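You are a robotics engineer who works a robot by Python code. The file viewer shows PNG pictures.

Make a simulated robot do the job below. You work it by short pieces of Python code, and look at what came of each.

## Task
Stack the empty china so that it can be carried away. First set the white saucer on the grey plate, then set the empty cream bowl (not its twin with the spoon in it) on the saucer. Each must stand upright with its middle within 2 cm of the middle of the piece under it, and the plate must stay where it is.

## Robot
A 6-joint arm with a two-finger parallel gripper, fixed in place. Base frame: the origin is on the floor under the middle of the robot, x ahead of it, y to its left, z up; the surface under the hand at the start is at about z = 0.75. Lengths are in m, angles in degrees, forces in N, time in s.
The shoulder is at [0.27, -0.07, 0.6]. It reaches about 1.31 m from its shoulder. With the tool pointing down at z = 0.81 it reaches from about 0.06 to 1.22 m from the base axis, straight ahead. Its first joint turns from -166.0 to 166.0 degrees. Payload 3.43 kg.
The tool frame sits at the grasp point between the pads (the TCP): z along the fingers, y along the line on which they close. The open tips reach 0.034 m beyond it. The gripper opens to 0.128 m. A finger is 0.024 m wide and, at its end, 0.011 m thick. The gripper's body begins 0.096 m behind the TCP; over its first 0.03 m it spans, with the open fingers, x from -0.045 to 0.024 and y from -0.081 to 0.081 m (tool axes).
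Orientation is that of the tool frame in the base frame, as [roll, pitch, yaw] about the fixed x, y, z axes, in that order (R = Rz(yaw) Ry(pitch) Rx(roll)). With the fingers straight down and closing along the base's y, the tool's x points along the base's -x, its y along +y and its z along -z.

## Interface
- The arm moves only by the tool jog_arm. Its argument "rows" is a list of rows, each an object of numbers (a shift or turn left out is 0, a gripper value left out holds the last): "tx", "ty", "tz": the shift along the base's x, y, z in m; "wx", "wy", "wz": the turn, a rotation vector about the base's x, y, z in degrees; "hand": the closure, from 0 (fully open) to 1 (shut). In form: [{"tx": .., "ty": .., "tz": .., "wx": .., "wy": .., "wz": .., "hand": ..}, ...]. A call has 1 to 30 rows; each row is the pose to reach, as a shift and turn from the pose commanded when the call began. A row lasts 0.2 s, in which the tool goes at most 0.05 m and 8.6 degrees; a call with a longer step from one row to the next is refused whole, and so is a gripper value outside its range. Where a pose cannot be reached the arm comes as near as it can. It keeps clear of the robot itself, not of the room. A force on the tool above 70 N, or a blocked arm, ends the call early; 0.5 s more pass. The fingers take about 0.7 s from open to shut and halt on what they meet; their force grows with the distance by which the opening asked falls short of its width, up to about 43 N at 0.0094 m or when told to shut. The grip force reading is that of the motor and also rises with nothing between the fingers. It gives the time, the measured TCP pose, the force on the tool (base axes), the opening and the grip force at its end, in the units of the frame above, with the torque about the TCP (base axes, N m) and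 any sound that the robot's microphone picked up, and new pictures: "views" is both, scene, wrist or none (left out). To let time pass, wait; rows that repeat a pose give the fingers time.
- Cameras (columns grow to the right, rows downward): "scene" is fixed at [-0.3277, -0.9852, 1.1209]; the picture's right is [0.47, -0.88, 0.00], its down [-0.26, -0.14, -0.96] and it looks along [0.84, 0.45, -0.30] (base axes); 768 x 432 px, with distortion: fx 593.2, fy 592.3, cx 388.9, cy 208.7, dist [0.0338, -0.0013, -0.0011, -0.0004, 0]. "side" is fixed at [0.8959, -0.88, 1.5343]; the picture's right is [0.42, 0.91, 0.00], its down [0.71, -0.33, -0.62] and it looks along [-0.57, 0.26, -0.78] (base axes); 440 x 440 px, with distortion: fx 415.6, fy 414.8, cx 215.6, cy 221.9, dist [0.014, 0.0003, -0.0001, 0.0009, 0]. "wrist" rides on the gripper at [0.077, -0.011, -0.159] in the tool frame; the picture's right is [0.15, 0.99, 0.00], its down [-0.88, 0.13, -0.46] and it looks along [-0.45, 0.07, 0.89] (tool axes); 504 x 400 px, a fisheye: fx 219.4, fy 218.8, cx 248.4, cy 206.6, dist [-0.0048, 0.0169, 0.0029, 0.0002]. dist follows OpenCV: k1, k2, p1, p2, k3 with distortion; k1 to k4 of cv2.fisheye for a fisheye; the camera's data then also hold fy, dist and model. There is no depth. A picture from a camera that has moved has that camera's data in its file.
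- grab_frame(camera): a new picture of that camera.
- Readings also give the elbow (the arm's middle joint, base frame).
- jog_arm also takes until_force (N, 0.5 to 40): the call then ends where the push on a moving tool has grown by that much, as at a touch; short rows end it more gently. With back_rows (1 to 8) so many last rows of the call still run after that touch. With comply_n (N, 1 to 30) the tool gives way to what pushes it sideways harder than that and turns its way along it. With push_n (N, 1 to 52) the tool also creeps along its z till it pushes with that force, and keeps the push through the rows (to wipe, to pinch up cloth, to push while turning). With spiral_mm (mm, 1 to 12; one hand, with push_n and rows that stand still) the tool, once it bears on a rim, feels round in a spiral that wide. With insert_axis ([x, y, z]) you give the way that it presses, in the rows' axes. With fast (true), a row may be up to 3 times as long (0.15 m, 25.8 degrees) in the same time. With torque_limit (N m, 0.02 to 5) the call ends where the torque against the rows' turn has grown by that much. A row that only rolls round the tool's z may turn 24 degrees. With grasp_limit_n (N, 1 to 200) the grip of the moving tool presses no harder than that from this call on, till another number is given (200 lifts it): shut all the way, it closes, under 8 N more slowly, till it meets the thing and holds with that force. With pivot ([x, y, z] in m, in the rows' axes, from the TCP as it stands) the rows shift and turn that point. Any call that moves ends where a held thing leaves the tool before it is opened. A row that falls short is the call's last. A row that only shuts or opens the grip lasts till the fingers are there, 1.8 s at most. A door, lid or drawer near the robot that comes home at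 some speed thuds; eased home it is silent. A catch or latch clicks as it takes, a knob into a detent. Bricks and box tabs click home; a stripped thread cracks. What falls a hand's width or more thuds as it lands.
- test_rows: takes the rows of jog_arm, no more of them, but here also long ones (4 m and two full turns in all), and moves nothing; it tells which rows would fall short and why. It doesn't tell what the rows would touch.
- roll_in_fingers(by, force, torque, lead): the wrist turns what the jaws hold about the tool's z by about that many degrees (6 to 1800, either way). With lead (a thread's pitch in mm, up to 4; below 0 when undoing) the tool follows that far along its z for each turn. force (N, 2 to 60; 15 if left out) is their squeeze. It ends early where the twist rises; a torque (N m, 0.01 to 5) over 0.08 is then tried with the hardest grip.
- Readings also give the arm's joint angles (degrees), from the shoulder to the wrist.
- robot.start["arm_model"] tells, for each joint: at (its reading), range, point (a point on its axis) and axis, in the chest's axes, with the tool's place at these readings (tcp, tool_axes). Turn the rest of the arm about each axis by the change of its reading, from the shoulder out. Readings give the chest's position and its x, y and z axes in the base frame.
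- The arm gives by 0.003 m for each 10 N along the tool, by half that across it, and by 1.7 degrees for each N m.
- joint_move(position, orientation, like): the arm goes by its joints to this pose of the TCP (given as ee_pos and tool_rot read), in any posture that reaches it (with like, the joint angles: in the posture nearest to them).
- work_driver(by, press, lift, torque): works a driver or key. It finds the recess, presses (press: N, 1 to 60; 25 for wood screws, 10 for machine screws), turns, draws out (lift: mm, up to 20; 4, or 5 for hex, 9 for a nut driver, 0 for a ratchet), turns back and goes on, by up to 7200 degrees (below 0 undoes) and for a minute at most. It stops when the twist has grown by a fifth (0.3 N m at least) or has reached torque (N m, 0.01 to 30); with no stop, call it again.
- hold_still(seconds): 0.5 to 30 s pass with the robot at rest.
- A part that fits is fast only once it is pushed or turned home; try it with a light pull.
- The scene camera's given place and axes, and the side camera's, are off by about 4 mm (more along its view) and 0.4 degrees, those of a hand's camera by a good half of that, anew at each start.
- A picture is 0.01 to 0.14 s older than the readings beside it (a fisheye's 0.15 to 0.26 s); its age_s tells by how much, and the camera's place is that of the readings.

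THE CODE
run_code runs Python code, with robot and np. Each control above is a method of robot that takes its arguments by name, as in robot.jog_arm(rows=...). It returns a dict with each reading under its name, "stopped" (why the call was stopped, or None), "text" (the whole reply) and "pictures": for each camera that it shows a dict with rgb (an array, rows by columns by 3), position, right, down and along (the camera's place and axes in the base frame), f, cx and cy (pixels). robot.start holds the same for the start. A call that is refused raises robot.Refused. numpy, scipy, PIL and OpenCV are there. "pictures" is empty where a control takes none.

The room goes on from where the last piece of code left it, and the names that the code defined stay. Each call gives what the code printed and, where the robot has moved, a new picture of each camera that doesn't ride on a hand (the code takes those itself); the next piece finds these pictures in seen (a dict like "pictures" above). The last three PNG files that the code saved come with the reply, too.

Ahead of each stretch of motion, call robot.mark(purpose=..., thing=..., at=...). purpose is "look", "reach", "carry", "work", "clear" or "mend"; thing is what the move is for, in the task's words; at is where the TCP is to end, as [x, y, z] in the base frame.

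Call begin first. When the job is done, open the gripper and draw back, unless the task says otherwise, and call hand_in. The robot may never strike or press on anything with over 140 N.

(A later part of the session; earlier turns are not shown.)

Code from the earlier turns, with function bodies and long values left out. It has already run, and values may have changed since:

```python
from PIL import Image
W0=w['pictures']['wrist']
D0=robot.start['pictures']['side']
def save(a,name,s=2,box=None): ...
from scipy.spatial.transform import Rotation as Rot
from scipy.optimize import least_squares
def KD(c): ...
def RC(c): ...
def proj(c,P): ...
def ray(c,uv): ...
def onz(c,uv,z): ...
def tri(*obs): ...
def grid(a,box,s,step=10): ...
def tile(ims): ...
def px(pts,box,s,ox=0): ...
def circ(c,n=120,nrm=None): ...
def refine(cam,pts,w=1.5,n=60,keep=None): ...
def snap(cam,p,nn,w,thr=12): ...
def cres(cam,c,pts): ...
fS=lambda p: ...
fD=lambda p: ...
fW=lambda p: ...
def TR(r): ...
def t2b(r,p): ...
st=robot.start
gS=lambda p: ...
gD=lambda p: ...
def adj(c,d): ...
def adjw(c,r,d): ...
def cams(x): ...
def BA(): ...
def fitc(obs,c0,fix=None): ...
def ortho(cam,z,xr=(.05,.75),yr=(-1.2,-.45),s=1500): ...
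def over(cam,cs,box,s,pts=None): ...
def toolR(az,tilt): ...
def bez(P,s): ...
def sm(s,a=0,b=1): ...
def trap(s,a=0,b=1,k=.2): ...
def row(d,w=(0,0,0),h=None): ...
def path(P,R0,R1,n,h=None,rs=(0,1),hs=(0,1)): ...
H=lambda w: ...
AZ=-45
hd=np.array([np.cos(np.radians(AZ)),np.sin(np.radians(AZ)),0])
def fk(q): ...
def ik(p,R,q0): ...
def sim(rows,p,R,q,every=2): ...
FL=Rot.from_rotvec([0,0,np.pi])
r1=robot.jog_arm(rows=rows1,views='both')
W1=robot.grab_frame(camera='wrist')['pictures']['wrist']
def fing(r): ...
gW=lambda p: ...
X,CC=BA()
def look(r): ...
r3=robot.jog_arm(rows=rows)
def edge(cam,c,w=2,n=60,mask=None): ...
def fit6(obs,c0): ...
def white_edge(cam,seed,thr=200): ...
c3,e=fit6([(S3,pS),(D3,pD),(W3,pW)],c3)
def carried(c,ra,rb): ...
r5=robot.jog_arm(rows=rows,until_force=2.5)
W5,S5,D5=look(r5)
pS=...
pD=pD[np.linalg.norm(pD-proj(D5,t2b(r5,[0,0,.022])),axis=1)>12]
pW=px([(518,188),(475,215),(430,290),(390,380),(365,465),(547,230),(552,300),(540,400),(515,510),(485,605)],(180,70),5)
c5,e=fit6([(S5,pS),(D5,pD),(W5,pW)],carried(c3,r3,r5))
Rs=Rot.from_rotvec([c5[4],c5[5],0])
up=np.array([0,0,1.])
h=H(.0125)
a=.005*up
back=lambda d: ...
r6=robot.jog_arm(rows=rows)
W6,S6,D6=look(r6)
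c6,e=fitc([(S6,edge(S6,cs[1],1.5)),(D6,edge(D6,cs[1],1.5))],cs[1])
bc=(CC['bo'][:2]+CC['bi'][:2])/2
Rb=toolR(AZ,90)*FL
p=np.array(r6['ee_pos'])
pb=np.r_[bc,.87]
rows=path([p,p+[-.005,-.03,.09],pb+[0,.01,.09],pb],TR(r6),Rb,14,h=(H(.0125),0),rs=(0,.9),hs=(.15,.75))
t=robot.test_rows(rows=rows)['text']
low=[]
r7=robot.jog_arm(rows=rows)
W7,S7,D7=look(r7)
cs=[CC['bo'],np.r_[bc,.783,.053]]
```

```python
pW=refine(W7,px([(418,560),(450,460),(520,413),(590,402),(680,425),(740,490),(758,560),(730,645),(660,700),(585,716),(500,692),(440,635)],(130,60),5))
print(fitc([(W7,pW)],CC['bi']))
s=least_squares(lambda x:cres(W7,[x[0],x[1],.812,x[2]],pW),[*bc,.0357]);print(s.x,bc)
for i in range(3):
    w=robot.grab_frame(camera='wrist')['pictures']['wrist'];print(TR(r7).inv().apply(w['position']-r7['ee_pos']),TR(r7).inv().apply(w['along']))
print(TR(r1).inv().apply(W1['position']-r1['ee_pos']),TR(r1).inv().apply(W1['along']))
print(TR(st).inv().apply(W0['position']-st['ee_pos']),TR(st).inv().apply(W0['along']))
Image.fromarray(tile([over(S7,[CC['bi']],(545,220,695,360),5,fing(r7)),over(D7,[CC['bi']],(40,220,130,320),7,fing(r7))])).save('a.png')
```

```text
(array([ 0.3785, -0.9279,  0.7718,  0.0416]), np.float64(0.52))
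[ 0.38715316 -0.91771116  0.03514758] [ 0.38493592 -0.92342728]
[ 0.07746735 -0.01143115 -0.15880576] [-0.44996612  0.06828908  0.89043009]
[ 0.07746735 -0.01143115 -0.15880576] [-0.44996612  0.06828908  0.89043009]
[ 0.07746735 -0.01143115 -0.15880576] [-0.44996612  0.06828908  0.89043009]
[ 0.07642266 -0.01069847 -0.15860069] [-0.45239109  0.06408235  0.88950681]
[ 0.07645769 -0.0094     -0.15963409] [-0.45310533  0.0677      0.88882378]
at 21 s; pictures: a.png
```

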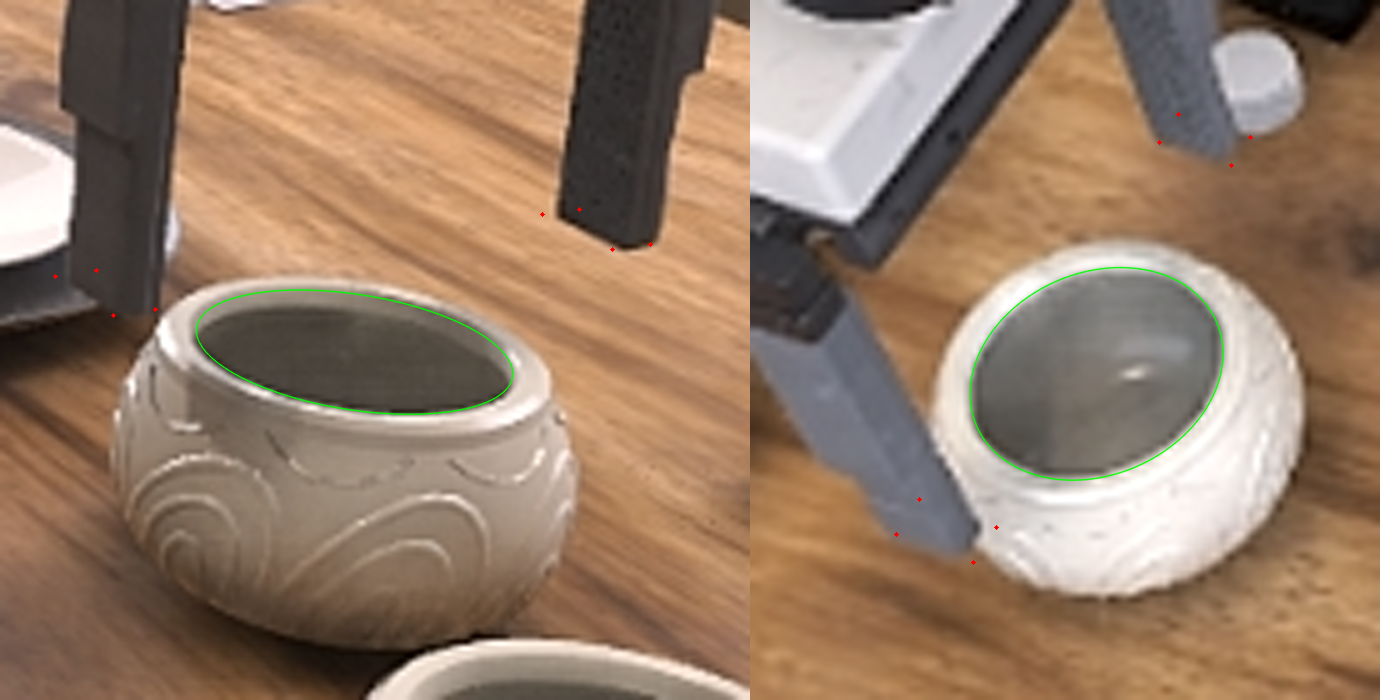

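```python
p=np.array(r7['ee_pos']);gb=np.array([.3862,-.9192,.804])
rows=path([p,np.r_[gb[:2],.85],gb],Rb,Rb,5,h=(0,0))+[row(gb-p,h=0),row(gb-p,h=1)]
r8=robot.jog_arm(rows=rows,grasp_limit_n=25);print(r8['text'])
W8,S8,D8=look(r8)
Image.fromarray(over(W8,[],(130,60,370,280),4,fing(r8))).save('a.png')
Image.fromarray(tile([over(S8,[CC['bi']],(545,220,695,360),5,fing(r8)),over(D8,[CC['bi']],(40,220,130,320),7,fing(r8))])).save('b.png')
```

```text
max step 0.0166 0.0
time: 23.9
ee_pos: [0.3867, -0.9189, 0.8033]
tool_rot: [180.0, 0.4, 44.7]
contact_force: [0.4, 0.5, 0.4]
mean force: [0.14, 0.17, -0.19]
torque: [0.07, 0.06, -0.01]
grip_width: 0.1035
grip_force: 26.2
joint angles: [82.1, 34.7, 0.0, 58.9, -0.3, 85.9, 53.1]
elbow: [0.3215, -0.427, 1.0458]
joints allow a turn about the tool's z of: [120.0, -220.0]
chest position: [0.2704, -0.0019, 0.5975]
chest axes: [[1.0, 0.0, -0.0012], [0.0, 1.0, 0.0033], [0.0012, -0.0033, 1.0]]
at 24 s; pictures: scene, side, a.png, b.png
```

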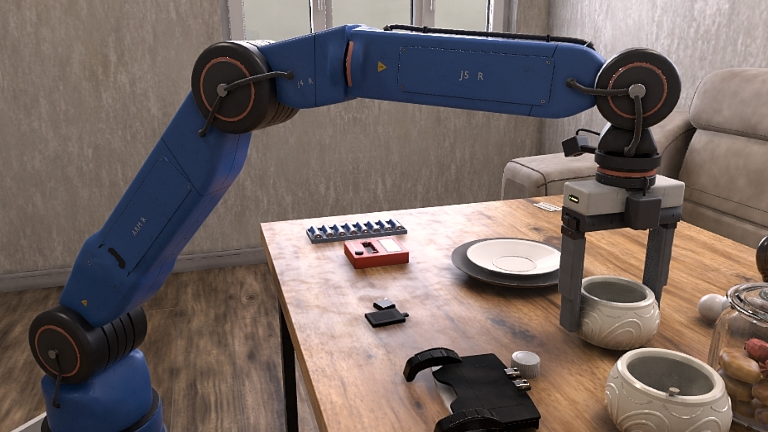

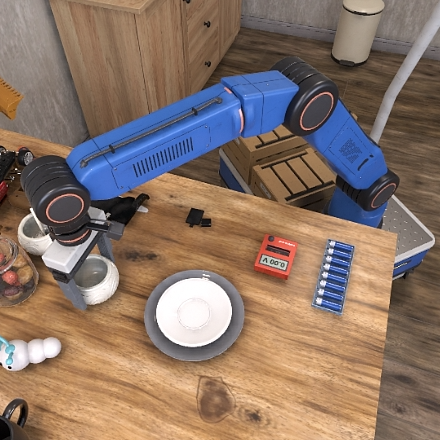

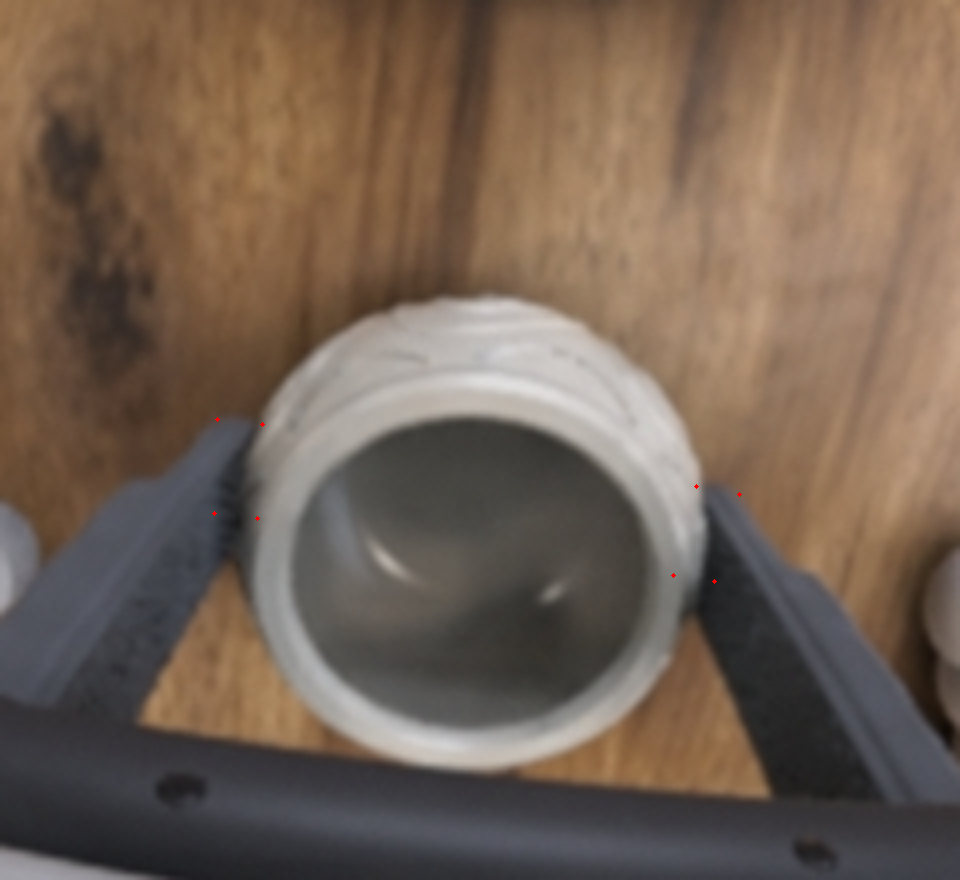

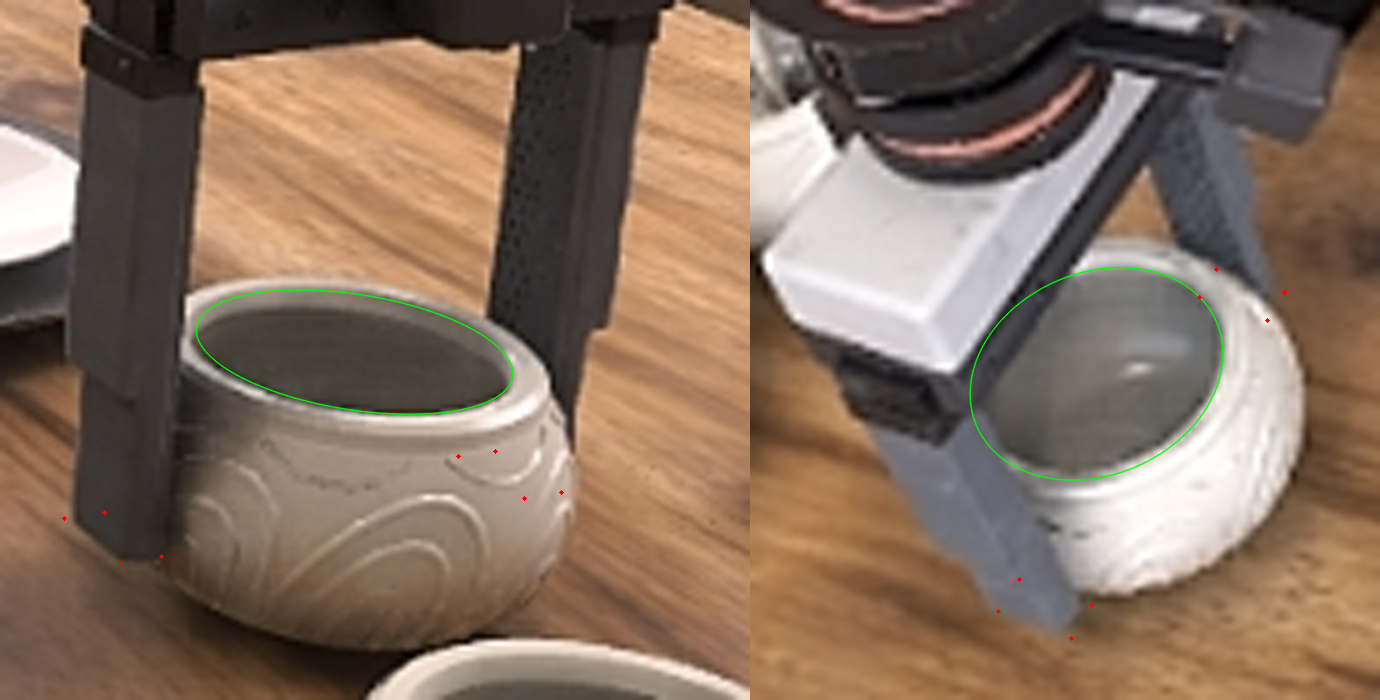

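```python
p=np.array(r8['ee_pos']);d=np.r_[c6[:2]-bc,0]+[0,-.001,0]
robot.mark(purpose='carry',thing='empty cream bowl',at=[float(v) for v in p+d+.013*up])
rows=path([p,p+.085*up,p+d*.5+.07*up,p+d+.09*up,p+d+.023*up],Rb,Rb,13)
t=robot.test_rows(rows=rows)['text'];print(t,[(round(np.hypot(r['tx'],r['ty']),3).item(),round(r['tz'],3)) for r in rows]);assert 'every row' in t
r9=robot.jog_arm(rows=rows);print(r9['text'])
W9,S9,D9=look(r9)
dz=r9['ee_pos'][2]-r8['ee_pos'][2];cb=np.r_[c6[:2],CC['bi'][2]+dz,CC['bi'][3]]
Image.fromarray(over(W9,[c6,cb],(130,60,370,280),4,fing(r9))).save('a.png')
Image.fromarray(tile([over(S9,[cb,c6],(445,170,595,300),5),over(D9,[cb,c6],(135,250,255,370),6)])).save('b.png')
```

```text
max step 0.027 0.0
every row is in reach [(0.0, 0.005), (0.003, 0.021), (0.016, 0.042), (0.038, 0.057), (0.064, 0.065), (0.091, 0.07), (0.118, 0.072), (0.145, 0.071), (0.171, 0.068), (0.197, 0.059), (0.216, 0.043), (0.22, 0.028), (0.22, 0.023)]
time: 27.5
ee_pos: [0.5344, -0.7578, 0.8258]
tool_rot: [-180.0, 0.3, 44.8]
contact_force: [0.7, 0.3, -2.0]
torque: [0.02, 0.03, 0.01]
grip_width: 0.1035
grip_force: 25.7
joint angles: [68.9, 20.7, 0.0, 79.1, -0.4, 79.9, 66.5]
elbow: [0.3578, -0.2954, 1.1207]
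joints allow a turn about the tool's z of: [100.0, -230.0]
chest position: [0.2706, -0.0017, 0.5974]
chest axes: [[1.0, 0.0, -0.0014], [0.0, 1.0, 0.0029], [0.0014, -0.0029, 1.0]]
at 28 s; pictures: scene, side, a.png, b.png
```

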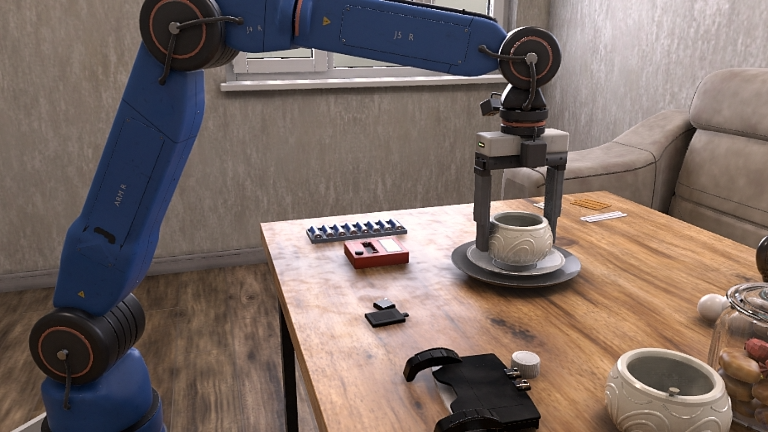

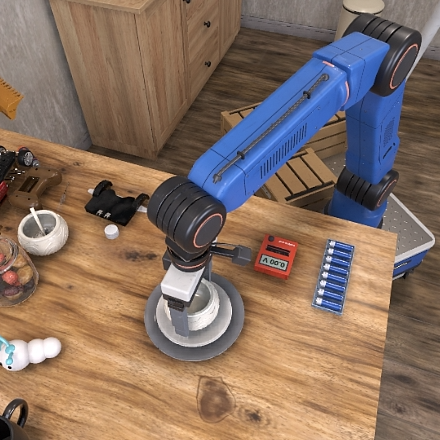

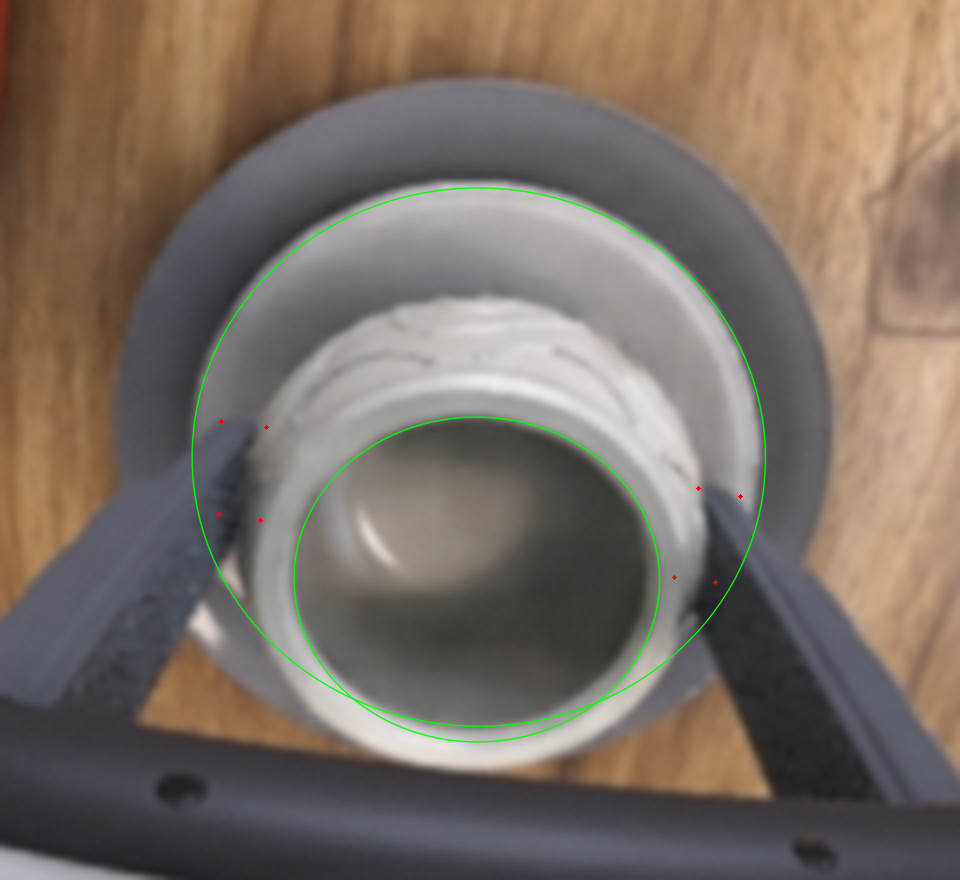

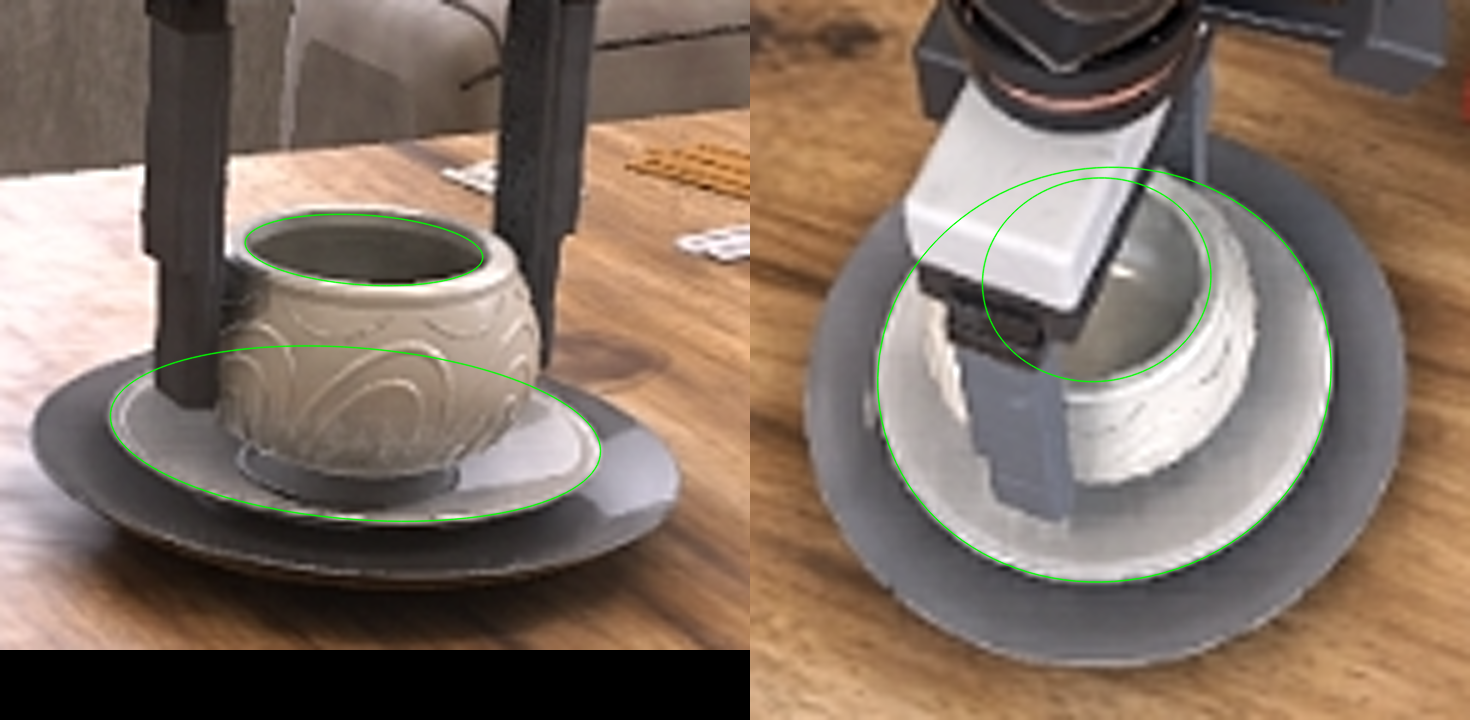

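```python
rows=[row([.0003,.0006,-z]) for z in(.003,.006,.008,.0095,.011,.012,.013,.014,.015)]
r10=robot.jog_arm(rows=rows,until_force=2.5);print(r10['text'])
W10,S10,D10=look(r10)
cb=np.r_[c6[:2],CC['bi'][2]+r10['ee_pos'][2]-r8['ee_pos'][2],CC['bi'][3]]
Image.fromarray(tile([over(S10,[cb],(445,170,595,300),5),over(D10,[cb,c6],(135,250,255,370),6)])).save('b.png')
```

```text
time: 29.6
ee_pos: [0.5336, -0.7571, 0.8147]
tool_rot: [-180.0, 0.4, 44.8]
contact_force: [-1.1, -0.2, -1.4]
torque: [-0.02, 0.03, 0.01]
grip_width: 0.1035
grip_force: 26.1
joint angles: [68.9, 20.7, 0.0, 80.2, -0.4, 78.7, 66.5]
elbow: [0.3583, -0.2974, 1.119]
joints allow a turn about the tool's z of: [100.0, -230.0]
chest position: [0.2706, -0.0017, 0.5974]
chest axes: [[1.0, 0.0, -0.0014], [0.0, 1.0, 0.0028], [0.0014, -0.0028, 1.0]]
stopped in row 8: the force on the tool changed by as much as was asked; the commanded pose now lies on the row's line, as far along as the tool got
at 30 s; pictures: scene, side, b.png
```

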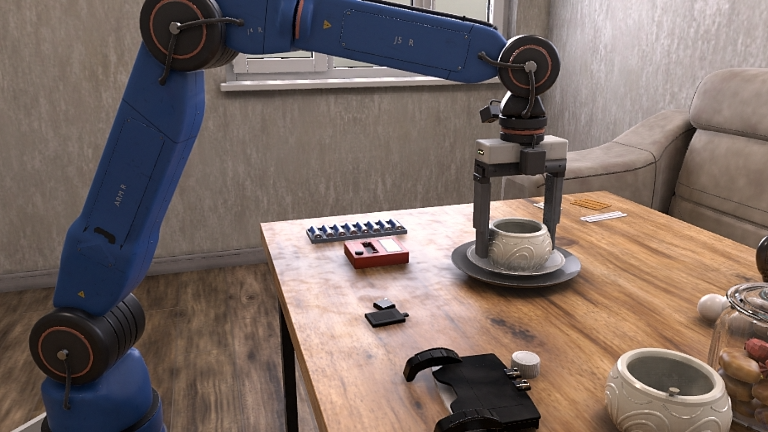

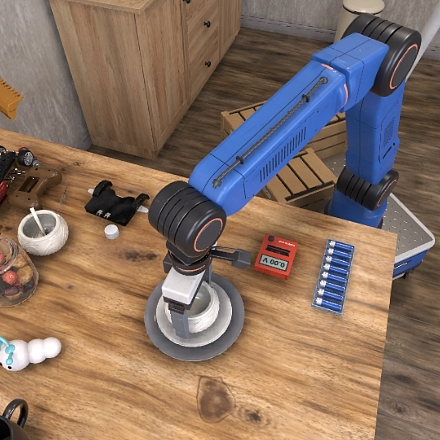

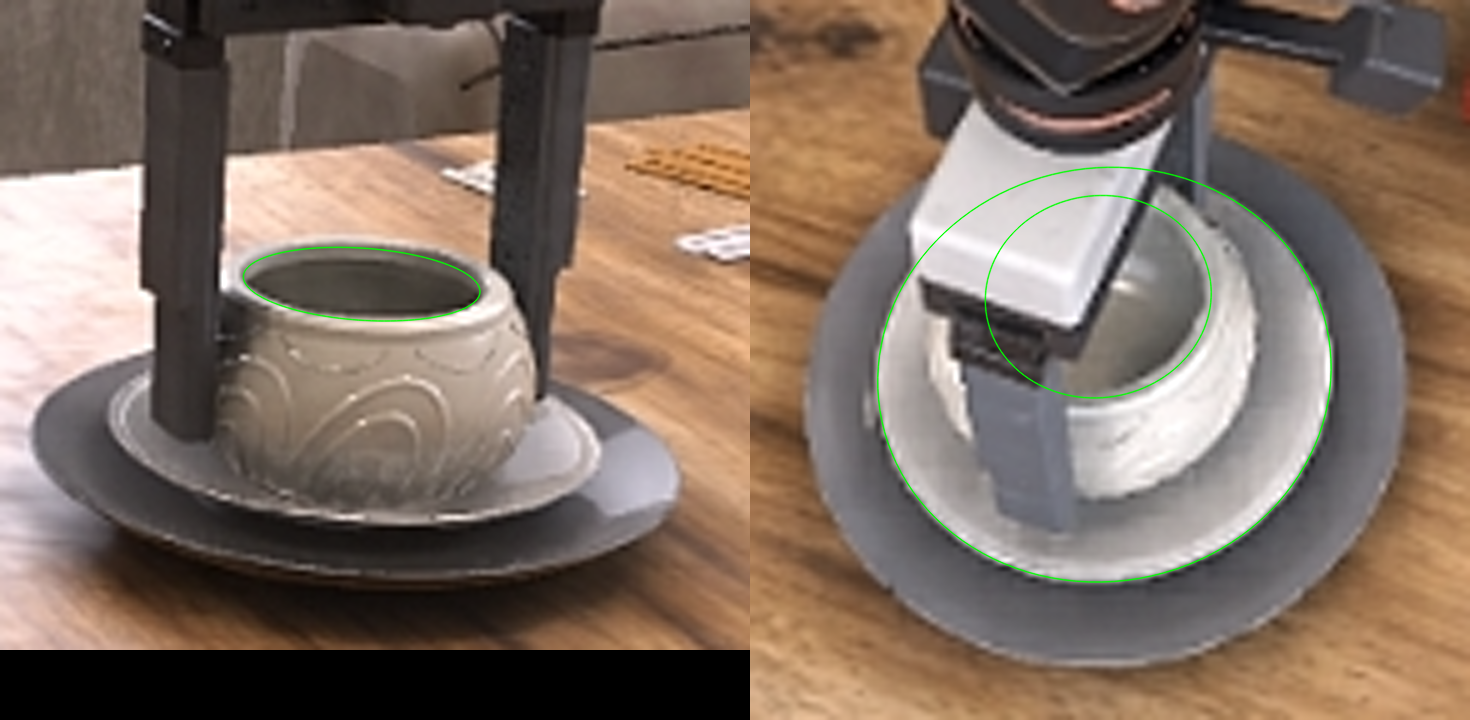

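```python
p=np.array(r10['ee_pos']);e=p+[0,.07,.16];h=H(.121)
robot.mark(purpose='clear',thing='empty cream bowl',at=[float(v) for v in e])
rr=path([p,p+.09*up,p+.15*up,e],Rb,Rb,8,h=(h,0),hs=(.1,.6))
print([(round(r['ty'],3),round(r['tz'],3)) for r in rr])
r11=robot.jog_arm(rows=[row([0,0,0],h=h)]+rr);print(r11['text'])
W11,S11,D11=look(r11)
for n,c in(('plate',CC['pl']),('saucer',c6),('bowl',cb)):
    mk=None if n=='bowl' else (lambda P:(P-c[:3])@np.array([.967,.254,0])<.03)
    print(n,fitc([(S11,edge(S11,c,1.5,mask=mk)),(D11,edge(D11,c,2))],c))
print('plate at start',CC['pl'])
Image.fromarray(tile([over(S11,[cb],(445,170,595,300),5),over(D11,[cb,c6,CC['pl']],(135,250,255,370),6)])).save('a.png')
save(W11['rgb'],'b.png',2)
Image.fromarray(tile([grid(D0['rgb'],(0,100,440,440),2),grid(D11['rgb'],(0,100,440,440),2)])).save('c.png')
```

```text
max step 0.0305 0.0
[(0.0, 0.01), (0.0, 0.037), (0.001, 0.067), (0.005, 0.097), (0.015, 0.126), (0.036, 0.148), (0.061, 0.158), (0.07, 0.16)]
time: 32.3
ee_pos: [0.5341, -0.6884, 0.9757]
tool_rot: [-179.9, 0.6, 44.7]
contact_force: [0.4, 0.4, 0.6]
torque: [-0.02, 0.0, 0.02]
grip_width: 0.1276
grip_force: 0.0
joint angles: [66.7, 14.5, 0.0, 70.5, -0.5, 94.7, 68.5]
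elbow: [0.3436, -0.2406, 1.142]
joints allow a turn about the tool's z of: [100.0, -240.0]
chest position: [0.2706, -0.0011, 0.5981]
chest axes: [[1.0, -0.0002, -0.0014], [0.0002, 1.0, 0.0024], [0.0014, -0.0024, 1.0]]
plate (array([ 0.5334, -0.7588,  0.7695,  0.0995]), np.float64(0.42))
saucer (array([ 0.5331, -0.7594,  0.7762,  0.075 ]), np.float64(0.35))
bowl (array([ 0.5321, -0.7612,  0.8256,  0.0361]), np.float64(0.5))
plate at start [ 0.5335437  -0.75887714  0.77019656  0.09969619]
at 32 s; pictures: scene, side, a.png, b.png, c.png
```

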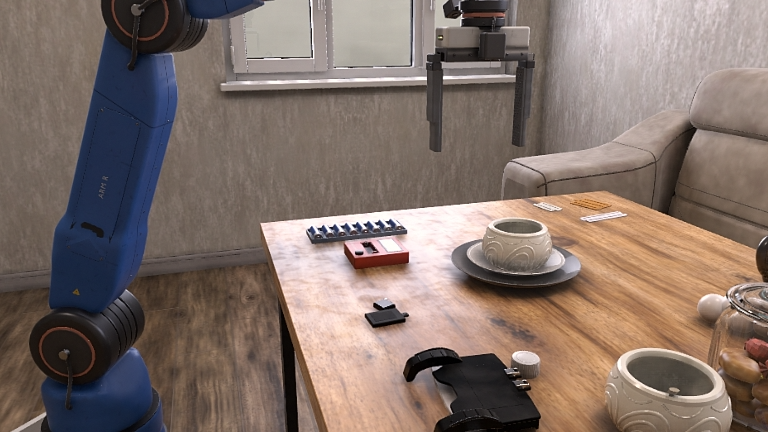

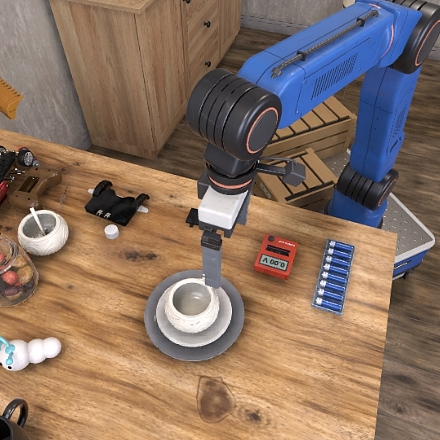

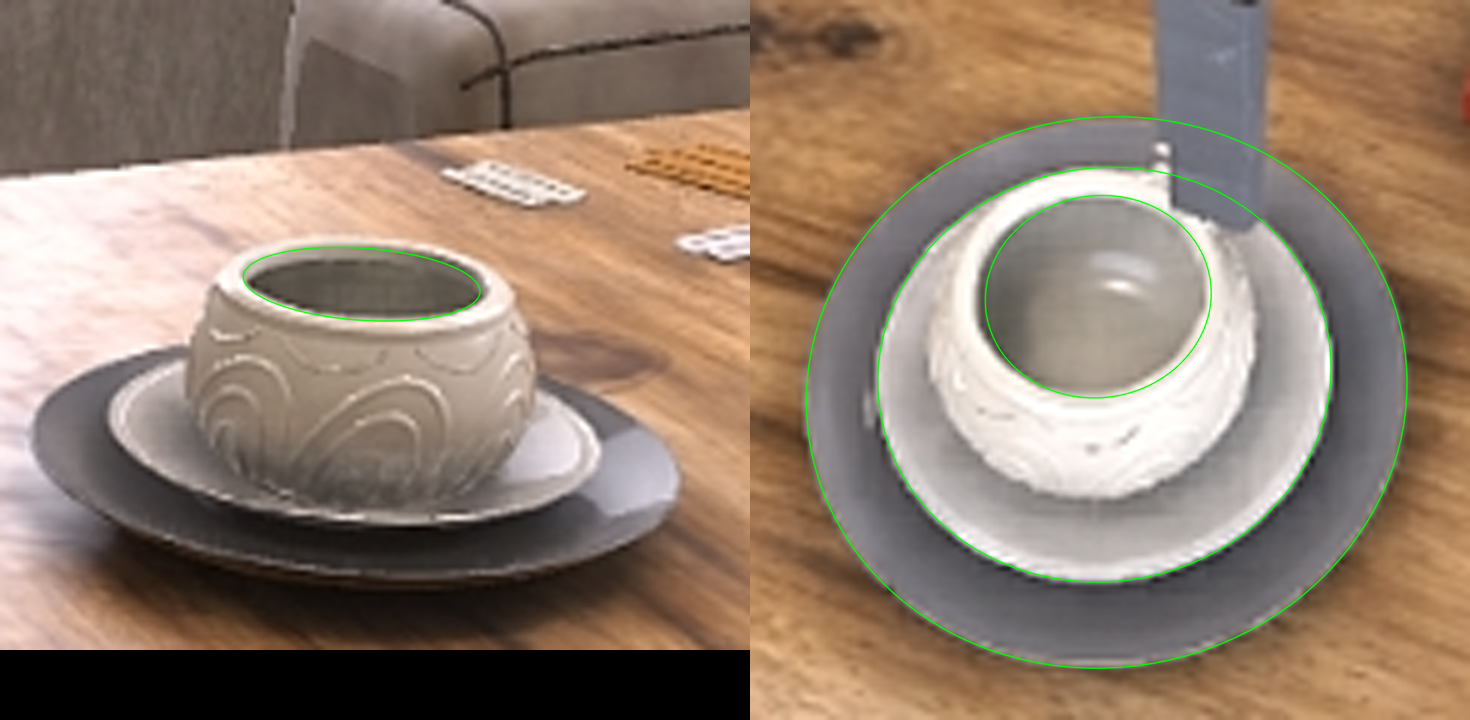

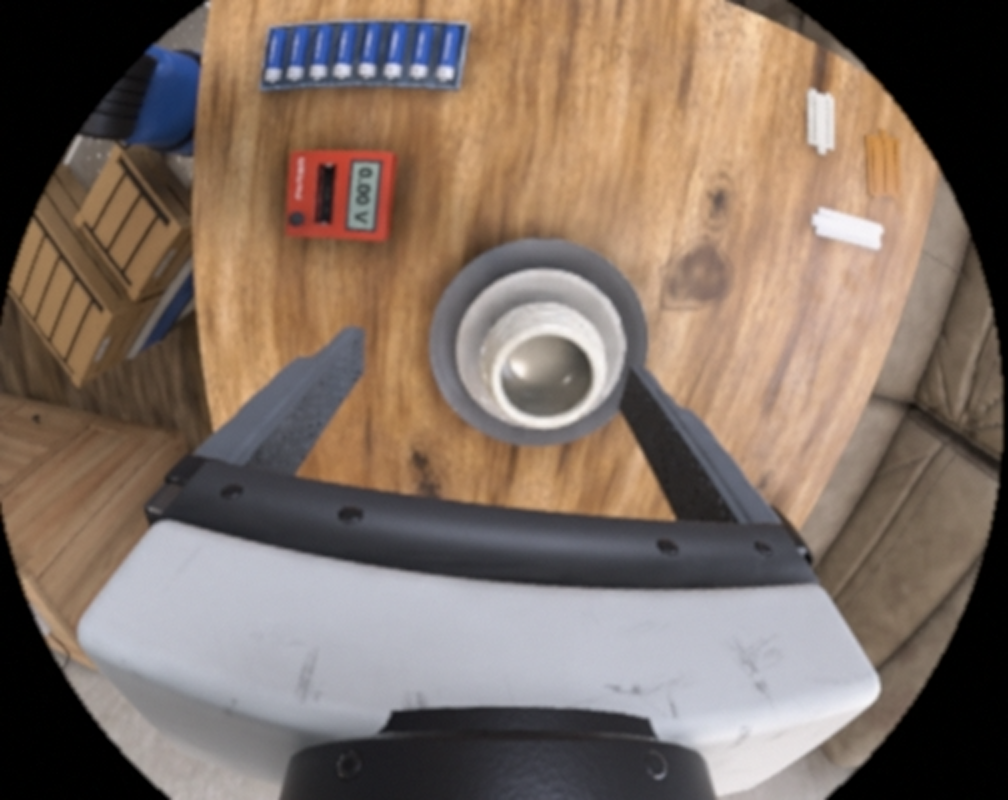

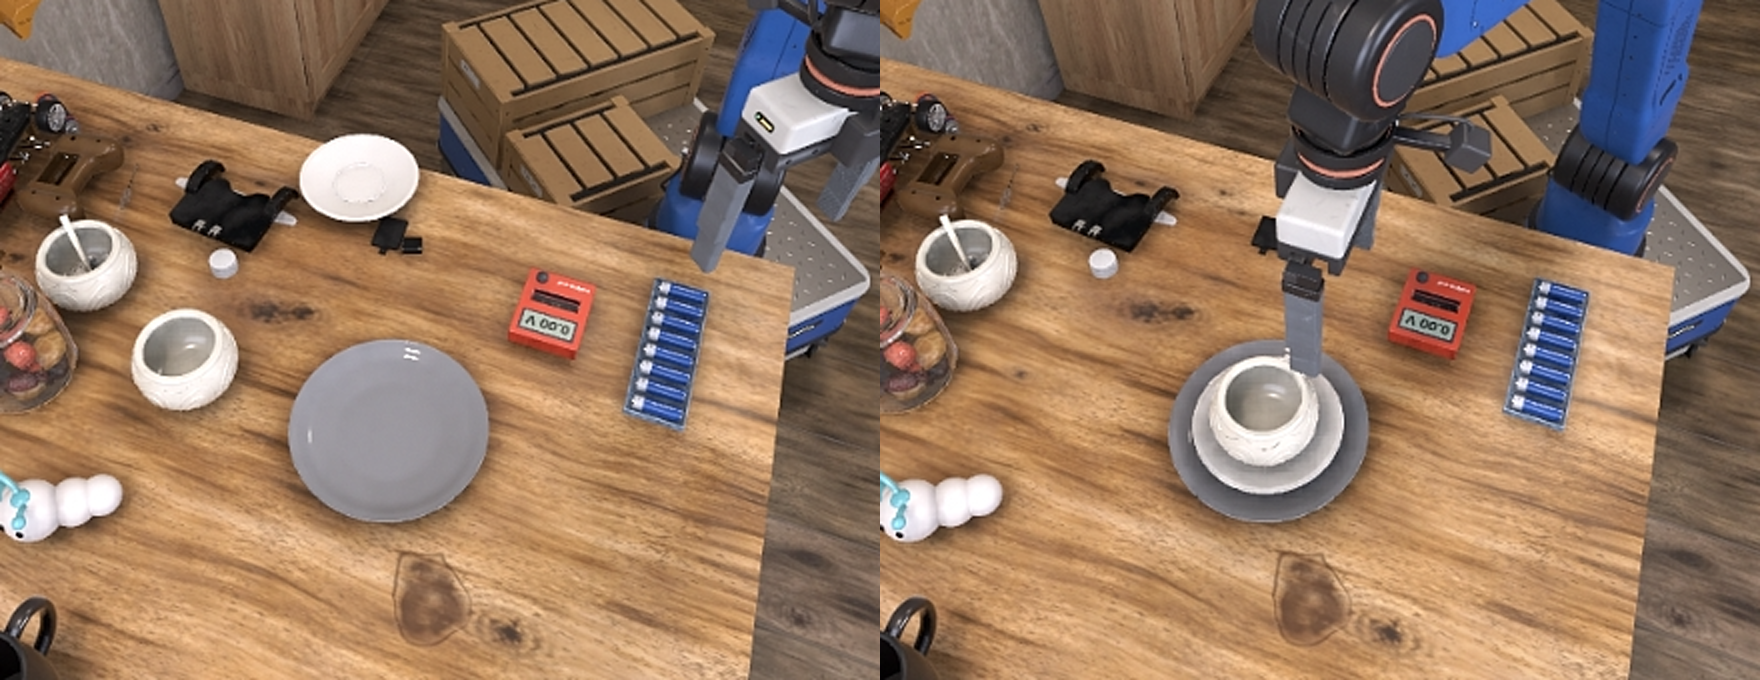

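Request:
hand_in()

```text
Handed in.
```

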